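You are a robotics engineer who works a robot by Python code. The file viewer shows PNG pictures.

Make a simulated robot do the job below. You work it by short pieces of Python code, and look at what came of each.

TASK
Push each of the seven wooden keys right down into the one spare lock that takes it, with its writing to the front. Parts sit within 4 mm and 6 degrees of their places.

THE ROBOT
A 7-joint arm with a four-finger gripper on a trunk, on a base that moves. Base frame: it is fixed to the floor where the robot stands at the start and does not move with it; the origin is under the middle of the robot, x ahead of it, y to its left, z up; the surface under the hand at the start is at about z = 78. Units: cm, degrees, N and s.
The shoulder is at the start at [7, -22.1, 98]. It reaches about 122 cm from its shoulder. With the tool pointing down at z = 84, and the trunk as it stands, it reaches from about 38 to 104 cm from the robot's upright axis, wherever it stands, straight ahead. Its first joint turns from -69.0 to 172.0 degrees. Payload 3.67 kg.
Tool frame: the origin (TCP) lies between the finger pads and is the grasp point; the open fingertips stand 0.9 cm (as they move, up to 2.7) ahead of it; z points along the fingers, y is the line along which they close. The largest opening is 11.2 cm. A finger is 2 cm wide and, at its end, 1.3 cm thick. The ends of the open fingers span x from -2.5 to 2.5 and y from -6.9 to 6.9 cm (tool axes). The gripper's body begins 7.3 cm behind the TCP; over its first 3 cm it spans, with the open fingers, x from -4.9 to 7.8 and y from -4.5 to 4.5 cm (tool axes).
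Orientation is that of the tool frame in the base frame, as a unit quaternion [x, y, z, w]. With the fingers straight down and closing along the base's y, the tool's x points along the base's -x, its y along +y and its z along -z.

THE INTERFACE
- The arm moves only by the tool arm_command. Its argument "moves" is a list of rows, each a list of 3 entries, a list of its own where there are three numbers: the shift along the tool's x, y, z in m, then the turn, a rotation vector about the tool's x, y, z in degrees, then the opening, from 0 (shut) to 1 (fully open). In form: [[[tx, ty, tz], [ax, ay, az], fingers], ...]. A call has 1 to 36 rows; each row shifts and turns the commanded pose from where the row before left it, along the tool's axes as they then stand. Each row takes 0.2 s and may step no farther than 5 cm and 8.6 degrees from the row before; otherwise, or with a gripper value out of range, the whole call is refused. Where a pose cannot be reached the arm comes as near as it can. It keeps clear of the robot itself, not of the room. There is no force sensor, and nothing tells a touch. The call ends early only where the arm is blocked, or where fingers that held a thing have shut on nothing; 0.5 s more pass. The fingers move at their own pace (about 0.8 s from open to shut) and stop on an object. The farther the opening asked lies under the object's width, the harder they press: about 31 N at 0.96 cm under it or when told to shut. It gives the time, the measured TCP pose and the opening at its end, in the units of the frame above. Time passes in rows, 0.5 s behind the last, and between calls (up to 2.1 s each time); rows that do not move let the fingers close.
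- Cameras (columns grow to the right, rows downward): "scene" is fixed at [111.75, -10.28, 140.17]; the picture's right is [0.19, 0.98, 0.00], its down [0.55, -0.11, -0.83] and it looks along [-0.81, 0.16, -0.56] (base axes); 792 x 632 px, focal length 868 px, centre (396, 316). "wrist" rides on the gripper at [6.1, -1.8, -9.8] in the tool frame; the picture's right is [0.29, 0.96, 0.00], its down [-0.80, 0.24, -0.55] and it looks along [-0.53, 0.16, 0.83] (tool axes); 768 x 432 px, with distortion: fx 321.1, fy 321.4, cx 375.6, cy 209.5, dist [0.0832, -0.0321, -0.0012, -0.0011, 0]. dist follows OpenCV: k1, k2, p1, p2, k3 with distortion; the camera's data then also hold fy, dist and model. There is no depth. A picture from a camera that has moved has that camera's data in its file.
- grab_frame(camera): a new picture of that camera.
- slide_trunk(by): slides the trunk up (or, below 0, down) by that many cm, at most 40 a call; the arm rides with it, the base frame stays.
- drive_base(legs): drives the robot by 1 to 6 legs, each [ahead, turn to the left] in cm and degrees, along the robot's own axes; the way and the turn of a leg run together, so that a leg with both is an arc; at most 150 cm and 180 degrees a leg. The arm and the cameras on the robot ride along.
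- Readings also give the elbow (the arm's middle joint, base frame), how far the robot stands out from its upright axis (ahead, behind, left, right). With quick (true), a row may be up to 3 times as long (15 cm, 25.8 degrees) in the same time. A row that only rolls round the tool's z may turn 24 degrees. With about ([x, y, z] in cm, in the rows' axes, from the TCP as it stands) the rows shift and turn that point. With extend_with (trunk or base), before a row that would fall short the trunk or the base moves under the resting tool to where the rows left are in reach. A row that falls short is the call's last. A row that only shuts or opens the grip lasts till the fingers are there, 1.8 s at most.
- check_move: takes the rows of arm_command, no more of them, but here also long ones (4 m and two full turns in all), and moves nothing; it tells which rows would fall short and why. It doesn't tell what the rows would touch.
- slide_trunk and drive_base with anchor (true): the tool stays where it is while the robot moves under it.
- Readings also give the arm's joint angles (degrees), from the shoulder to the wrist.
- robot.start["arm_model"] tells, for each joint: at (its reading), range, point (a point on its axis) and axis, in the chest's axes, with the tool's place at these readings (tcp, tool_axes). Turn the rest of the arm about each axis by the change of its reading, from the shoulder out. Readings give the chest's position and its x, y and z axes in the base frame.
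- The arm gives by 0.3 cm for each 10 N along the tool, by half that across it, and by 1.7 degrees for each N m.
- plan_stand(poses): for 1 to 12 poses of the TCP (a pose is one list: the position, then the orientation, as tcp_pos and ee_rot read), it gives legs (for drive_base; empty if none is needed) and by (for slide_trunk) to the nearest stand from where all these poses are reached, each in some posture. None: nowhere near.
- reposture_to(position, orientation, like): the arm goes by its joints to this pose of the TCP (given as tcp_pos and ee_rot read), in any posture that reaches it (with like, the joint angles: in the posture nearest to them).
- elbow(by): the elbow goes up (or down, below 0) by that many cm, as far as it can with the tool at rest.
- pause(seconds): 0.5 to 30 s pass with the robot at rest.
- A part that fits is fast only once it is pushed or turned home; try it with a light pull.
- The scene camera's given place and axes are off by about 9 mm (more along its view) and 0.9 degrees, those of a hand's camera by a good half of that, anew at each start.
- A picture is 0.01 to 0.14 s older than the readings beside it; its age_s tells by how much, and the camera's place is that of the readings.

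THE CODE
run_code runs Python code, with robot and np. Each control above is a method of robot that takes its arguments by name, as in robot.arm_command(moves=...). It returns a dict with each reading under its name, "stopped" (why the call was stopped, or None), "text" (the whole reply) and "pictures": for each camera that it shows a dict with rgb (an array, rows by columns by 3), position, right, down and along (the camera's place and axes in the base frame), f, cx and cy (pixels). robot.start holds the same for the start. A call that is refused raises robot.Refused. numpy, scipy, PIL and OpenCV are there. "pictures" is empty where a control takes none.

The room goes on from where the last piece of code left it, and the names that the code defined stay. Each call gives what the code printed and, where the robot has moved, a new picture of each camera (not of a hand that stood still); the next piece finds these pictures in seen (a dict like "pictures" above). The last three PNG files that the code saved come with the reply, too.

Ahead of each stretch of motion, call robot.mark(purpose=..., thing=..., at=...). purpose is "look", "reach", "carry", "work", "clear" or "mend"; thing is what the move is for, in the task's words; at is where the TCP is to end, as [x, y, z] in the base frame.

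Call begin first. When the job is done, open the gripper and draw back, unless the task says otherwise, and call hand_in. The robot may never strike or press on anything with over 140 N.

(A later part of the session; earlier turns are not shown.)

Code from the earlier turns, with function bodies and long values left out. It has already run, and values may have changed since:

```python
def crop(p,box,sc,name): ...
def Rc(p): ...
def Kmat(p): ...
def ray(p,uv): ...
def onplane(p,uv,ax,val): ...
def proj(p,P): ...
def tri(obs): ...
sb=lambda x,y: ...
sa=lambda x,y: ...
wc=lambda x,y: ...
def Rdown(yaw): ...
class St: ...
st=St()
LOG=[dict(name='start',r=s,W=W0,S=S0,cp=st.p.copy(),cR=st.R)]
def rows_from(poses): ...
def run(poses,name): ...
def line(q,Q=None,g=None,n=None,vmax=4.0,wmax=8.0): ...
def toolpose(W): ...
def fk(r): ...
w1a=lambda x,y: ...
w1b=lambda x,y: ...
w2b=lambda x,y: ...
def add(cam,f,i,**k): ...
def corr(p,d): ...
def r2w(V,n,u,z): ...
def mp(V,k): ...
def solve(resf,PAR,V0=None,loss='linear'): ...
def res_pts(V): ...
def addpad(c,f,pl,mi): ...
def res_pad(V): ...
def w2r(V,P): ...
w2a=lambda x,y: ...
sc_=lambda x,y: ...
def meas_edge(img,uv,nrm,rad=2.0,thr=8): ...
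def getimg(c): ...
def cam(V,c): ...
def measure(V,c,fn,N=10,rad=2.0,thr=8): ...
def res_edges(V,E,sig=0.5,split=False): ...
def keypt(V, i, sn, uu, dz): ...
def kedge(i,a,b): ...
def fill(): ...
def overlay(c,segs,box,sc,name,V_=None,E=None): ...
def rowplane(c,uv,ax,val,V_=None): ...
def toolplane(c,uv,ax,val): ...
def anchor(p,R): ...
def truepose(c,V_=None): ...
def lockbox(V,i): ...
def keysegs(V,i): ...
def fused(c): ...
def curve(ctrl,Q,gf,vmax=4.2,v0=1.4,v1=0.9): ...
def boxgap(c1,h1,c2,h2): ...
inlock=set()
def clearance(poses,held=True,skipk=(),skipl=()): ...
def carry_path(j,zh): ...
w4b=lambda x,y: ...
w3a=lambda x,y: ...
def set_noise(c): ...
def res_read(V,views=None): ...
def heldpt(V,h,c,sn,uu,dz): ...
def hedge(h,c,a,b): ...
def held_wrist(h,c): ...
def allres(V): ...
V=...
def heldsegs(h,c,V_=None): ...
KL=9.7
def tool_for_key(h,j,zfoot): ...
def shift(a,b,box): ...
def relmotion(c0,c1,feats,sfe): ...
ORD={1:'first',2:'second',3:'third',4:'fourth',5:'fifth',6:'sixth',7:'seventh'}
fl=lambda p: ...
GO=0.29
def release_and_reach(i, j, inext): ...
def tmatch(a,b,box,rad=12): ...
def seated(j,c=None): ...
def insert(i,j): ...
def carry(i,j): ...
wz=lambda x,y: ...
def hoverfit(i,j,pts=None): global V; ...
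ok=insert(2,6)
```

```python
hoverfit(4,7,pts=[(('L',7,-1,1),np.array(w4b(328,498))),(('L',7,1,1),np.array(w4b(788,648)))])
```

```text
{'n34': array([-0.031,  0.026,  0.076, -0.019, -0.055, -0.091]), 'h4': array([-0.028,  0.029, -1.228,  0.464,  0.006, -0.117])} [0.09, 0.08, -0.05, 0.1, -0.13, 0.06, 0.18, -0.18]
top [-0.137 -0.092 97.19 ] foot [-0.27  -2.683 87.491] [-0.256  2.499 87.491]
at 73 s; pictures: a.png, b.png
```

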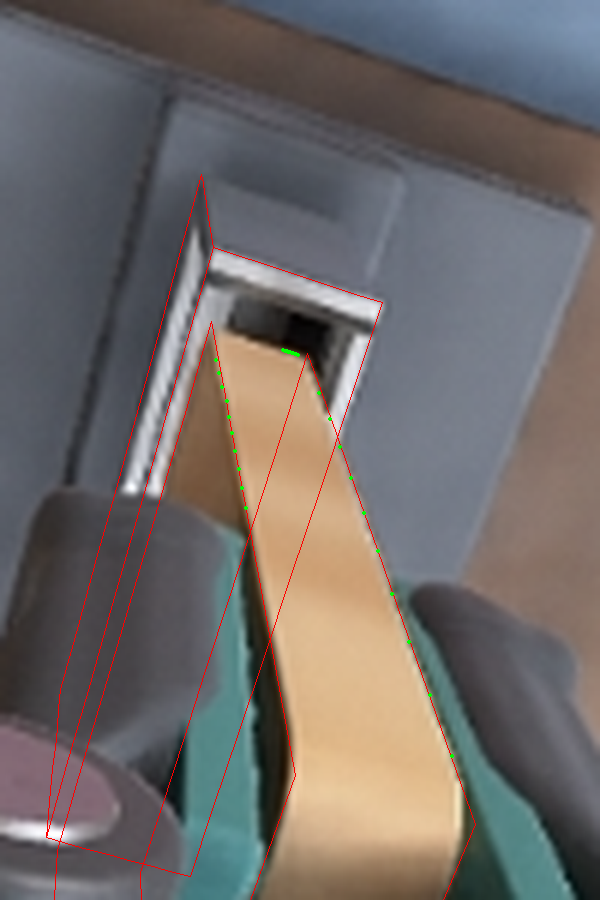

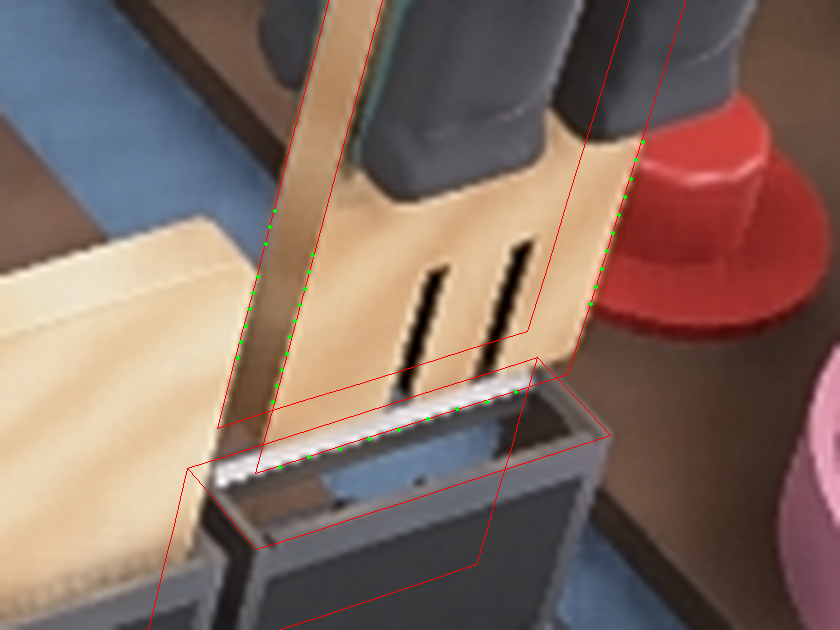

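```python
c=34;h='h4';S='S34';j=7;pts=[(('L',7,-1,1),np.array(w4b(328,498))),(('L',7,1,1),np.array(w4b(788,648)))]
pg=w2r(V,fused(c-1)[0]);off=np.array([0,3*V['row'][3],0])
m0=proj(cam(V,'S'),r2w(V,0,off[1],88.5))[0].astype(int)-[70,60]
P={'n%d'%c:(np.zeros(6),[.07]*3+[.1]*3),h:(np.array([-pg[1],-.01,pg[2]-V['kd'][2],0,0,0]),[.12,.05,.08,.4,.4,.3])}
for k in P:V[k]=P[k][0].copy()
ed=held_wrist(h,c)+[(S,hedge(h,c,(1,1,5.2),(1,1,8.3))),(c,hedge(h,c,(.2,1,9.47),(.75,1,9.47)))]
bot=(S,hedge(h,c,(1,-1,KL),(1,1,KL)),np.array([.2,.55]),m0+np.array([[322,431],[440,394]])/6,np.array([[.3,.954]]*2))
for it in range(3):
    E_=[measure(V,cc_,fn,rad=4 if it==0 else 1.75) for cc_,fn in ed]+[bot]
    if it:E_+=[measure(V,S,hedge(h,c,(sn,-1,5.5),(sn,-1,8.3)),rad=1.5) for sn in(-1,1)]
    E_=[e for e in E_ if e]
    def rf(X):
        U={**V,**X};cm=cam(U,c)
        return np.concatenate([res_edges(U,E_,.7),res_read(U,[c])]+[(proj(cm,mp(U,k))[0]-uv)/.3 for k,uv in pts])
    X,sd,o=solve(rf,P,V,'soft_l1');V={**V,**X}
print(X,[round(float(np.mean(x)*.5),2) for x in res_edges(V,E_,split=True)])
print('top',w2r(V,heldpt(V,h,c,0,0,0))-off,'foot',w2r(V,heldpt(V,h,c,0,-1,KL))-off,w2r(V,heldpt(V,h,c,0,1,KL))-off)
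```

```text
{'n34': array([-0.04 ,  0.065, -0.022, -0.027, -0.065, -0.088]), 'h4': array([ 0.041, -0.03 , -1.424,  0.307, -0.189,  0.041])} [0.12, -0.1, 0.02, 0.08, -0.03, 0.63, 0.16, -0.09]
top [-0.211 -0.005 97.49 ] foot [-0.326 -2.631 87.8  ] [-0.297  2.551 87.782]
at 73 s; pictures: none, as the robot has not moved
```

```python
def insert(i,j):
    c=len(LOG)-1;h='h%d'%i;anchor(*truepose(c))
    robot.mark(purpose='work',thing='push the %s wooden key right down into its spare lock'%ORD[i],at=fl(tool_for_key(h,j,82.6)[0]))
    r=run([(*tool_for_key(h,j,z),0.0) for z in(87.5,87.2,86.85,86.45,85.9,85.2,84.4,83.6,82.9,82.45,82.15)],'home%d'%j)
    p,R=fused(c+1);ft=w2r(V,p+R.apply(V[h][:3]+[0,0,KL]));sl=shift(getimg(c),getimg(c+1),(385,125,425,200))[0],shift(getimg(c),getimg(c+1),(358,255,380,276))[0]
    print('foot',ft-[0,(j-4)*V['row'][3],0],'slip px',sl,r['chest axes'][2])
    return r['stopped'] is None and ft[2]<82.85 and np.abs(sl[0][1])<1.5
ok=insert(4,7);print(ok)
if ok:
    inlock.add(7);n0,u0,z0=w2r(V,st.p)
    ps=curve([r2w(V,*c) for c in[(n0,u0,z0),(n0,u0,z0+7),(-9,u0-3,102)]],st.R,lambda x:GO+(1-GO)*x,vmax=3.5,v0=1.2,v1=1.2)
    print(clearance(ps,held=False))
    robot.mark(purpose='clear',thing='fourth wooden key',at=fl(ps[-1][0]))
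    run([(st.p,st.R,GO)]+ps,'end')
    print('tops',{j:seated(j) for j in sorted(inlock)})
    crop(LOG[-1]['S'],(150,340,792,632),2.4,'a.png');crop(LOG[-1]['W'],(340,0,700,400),3,'b.png')
    for b in[(655,358,738,425),(710,436,770,480),(700,560,780,630),(160,505,200,580)]:
        try:print(shift(getimg('S'),getimg('S%d'%(len(LOG)-1)),b))
        except Exception as e:print('n/a')
```

```text
35 home7 t 75.8 stopped None tcp [67.13, 23.66, 91.03] err [ 0.119 -0.02   0.604] roterr [0.026 0.049 0.054] open 0.91 J [125.2, 0.6, 64.2, 88.0, 128.4, 70.5, -27.0]
foot [ 0.101  0.03  82.747] slip px (array([0.133, 0.066], dtype=float32), array([ 0.231, -0.762], dtype=float32)) [-0.0011, -0.0003, 1.0]
True
(np.float64(1.41), 'KL7', (0.0, 19.2, 90.7))
36 end t 78.3 stopped None tcp [58.87, 19.14, 101.97] err [ 0.292 -0.118 -0.03 ] roterr [-0.109 -0.287  0.053] open 11.16 J [135.1, 7.8, 69.5, 98.2, 133.5, 74.9, -23.3]
tops {1: 92.21, 2: 92.16, 3: 92.2, 4: 92.22, 5: 92.27, 6: 92.29, 7: 92.28}
(array([0.055, 0.002], dtype=float32), 0.989)
(array([-39.647,  45.553], dtype=float32), 0.364)
(array([-0.198,  0.075], dtype=float32), 0.994)
(array([ 9.632, -3.05 ], dtype=float32), 0.411)
at 78 s; pictures: scene, wrist, a.png, b.png
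```

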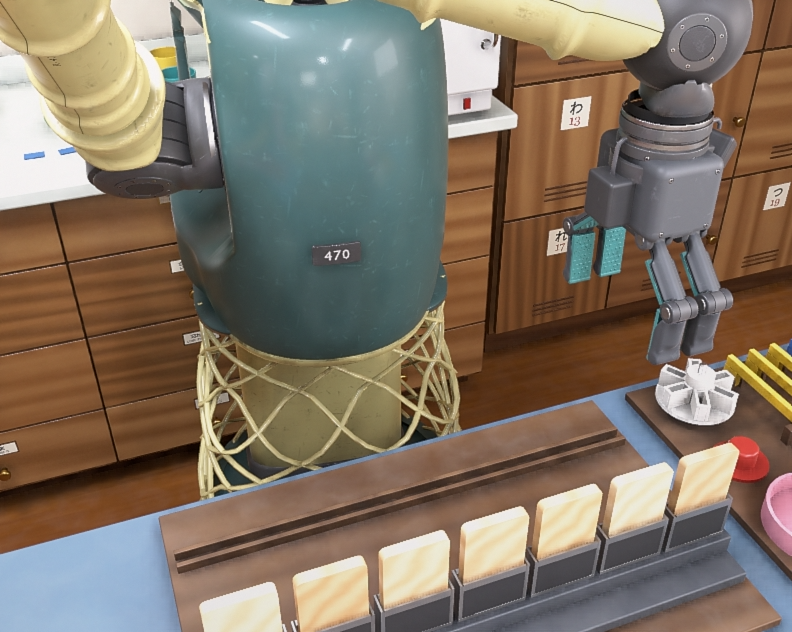

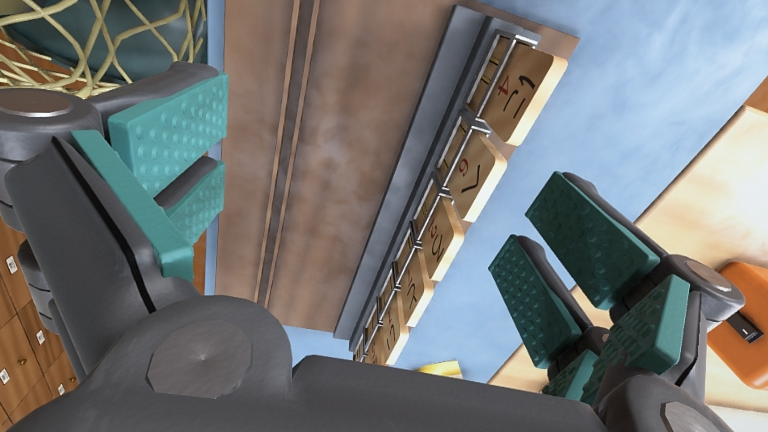

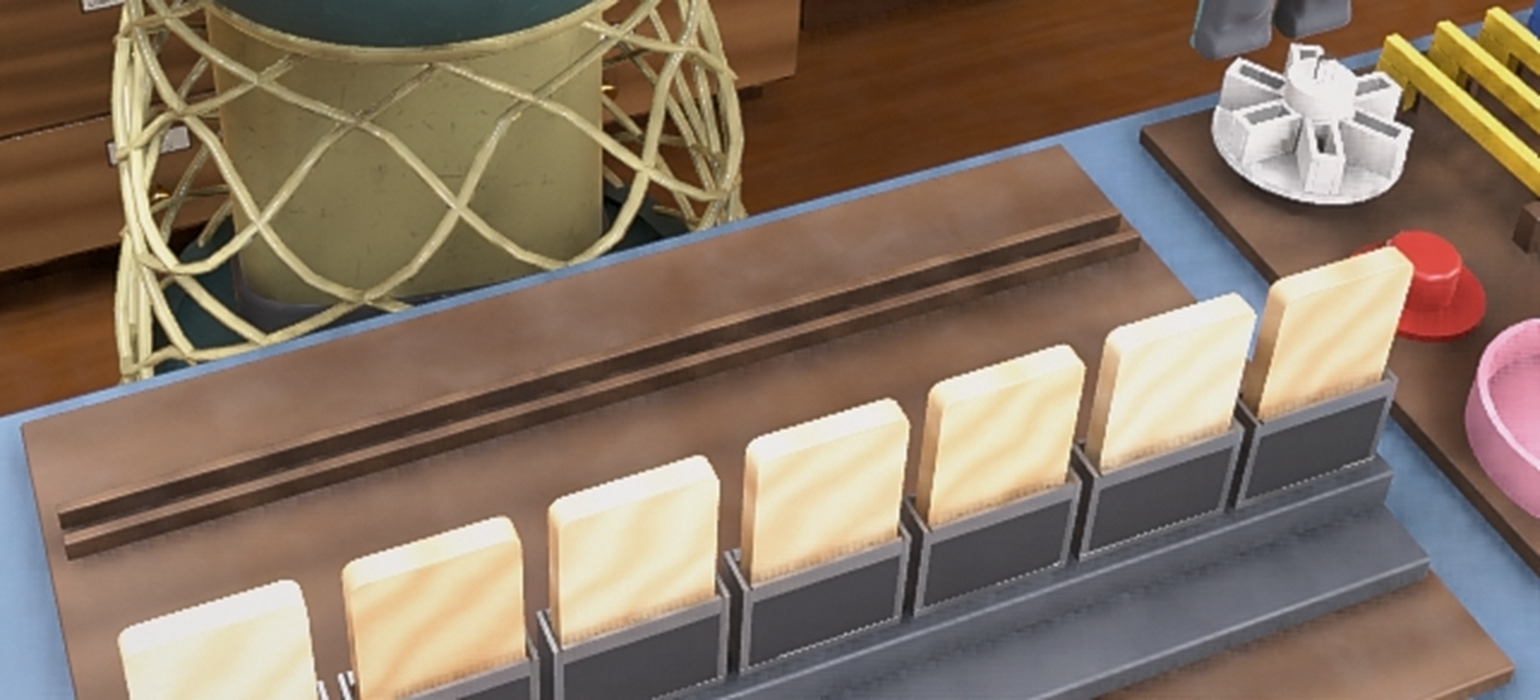

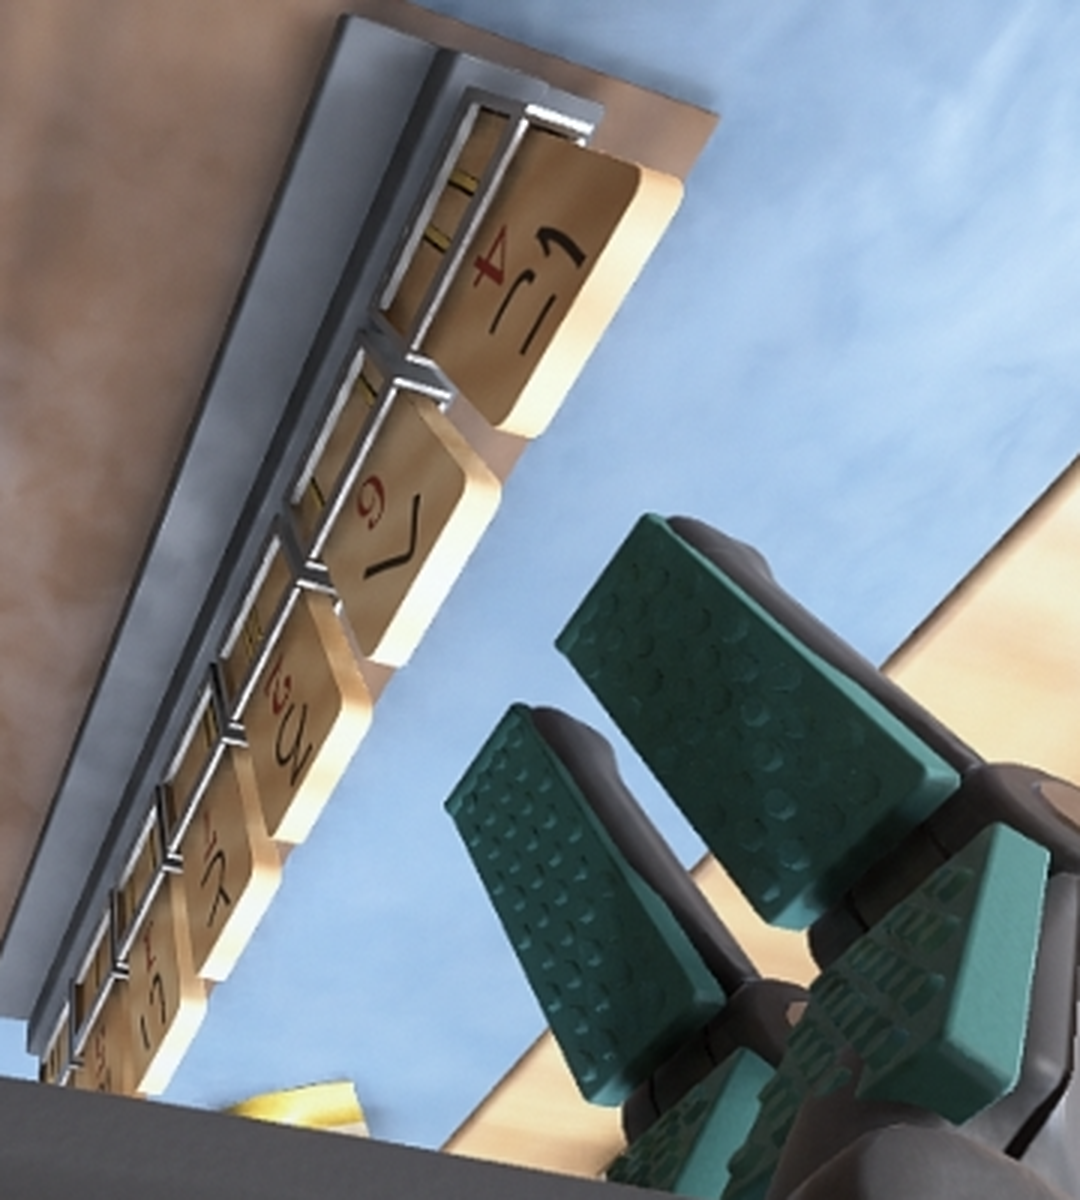

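Request:
hand_in()

```text
Handed in.
```

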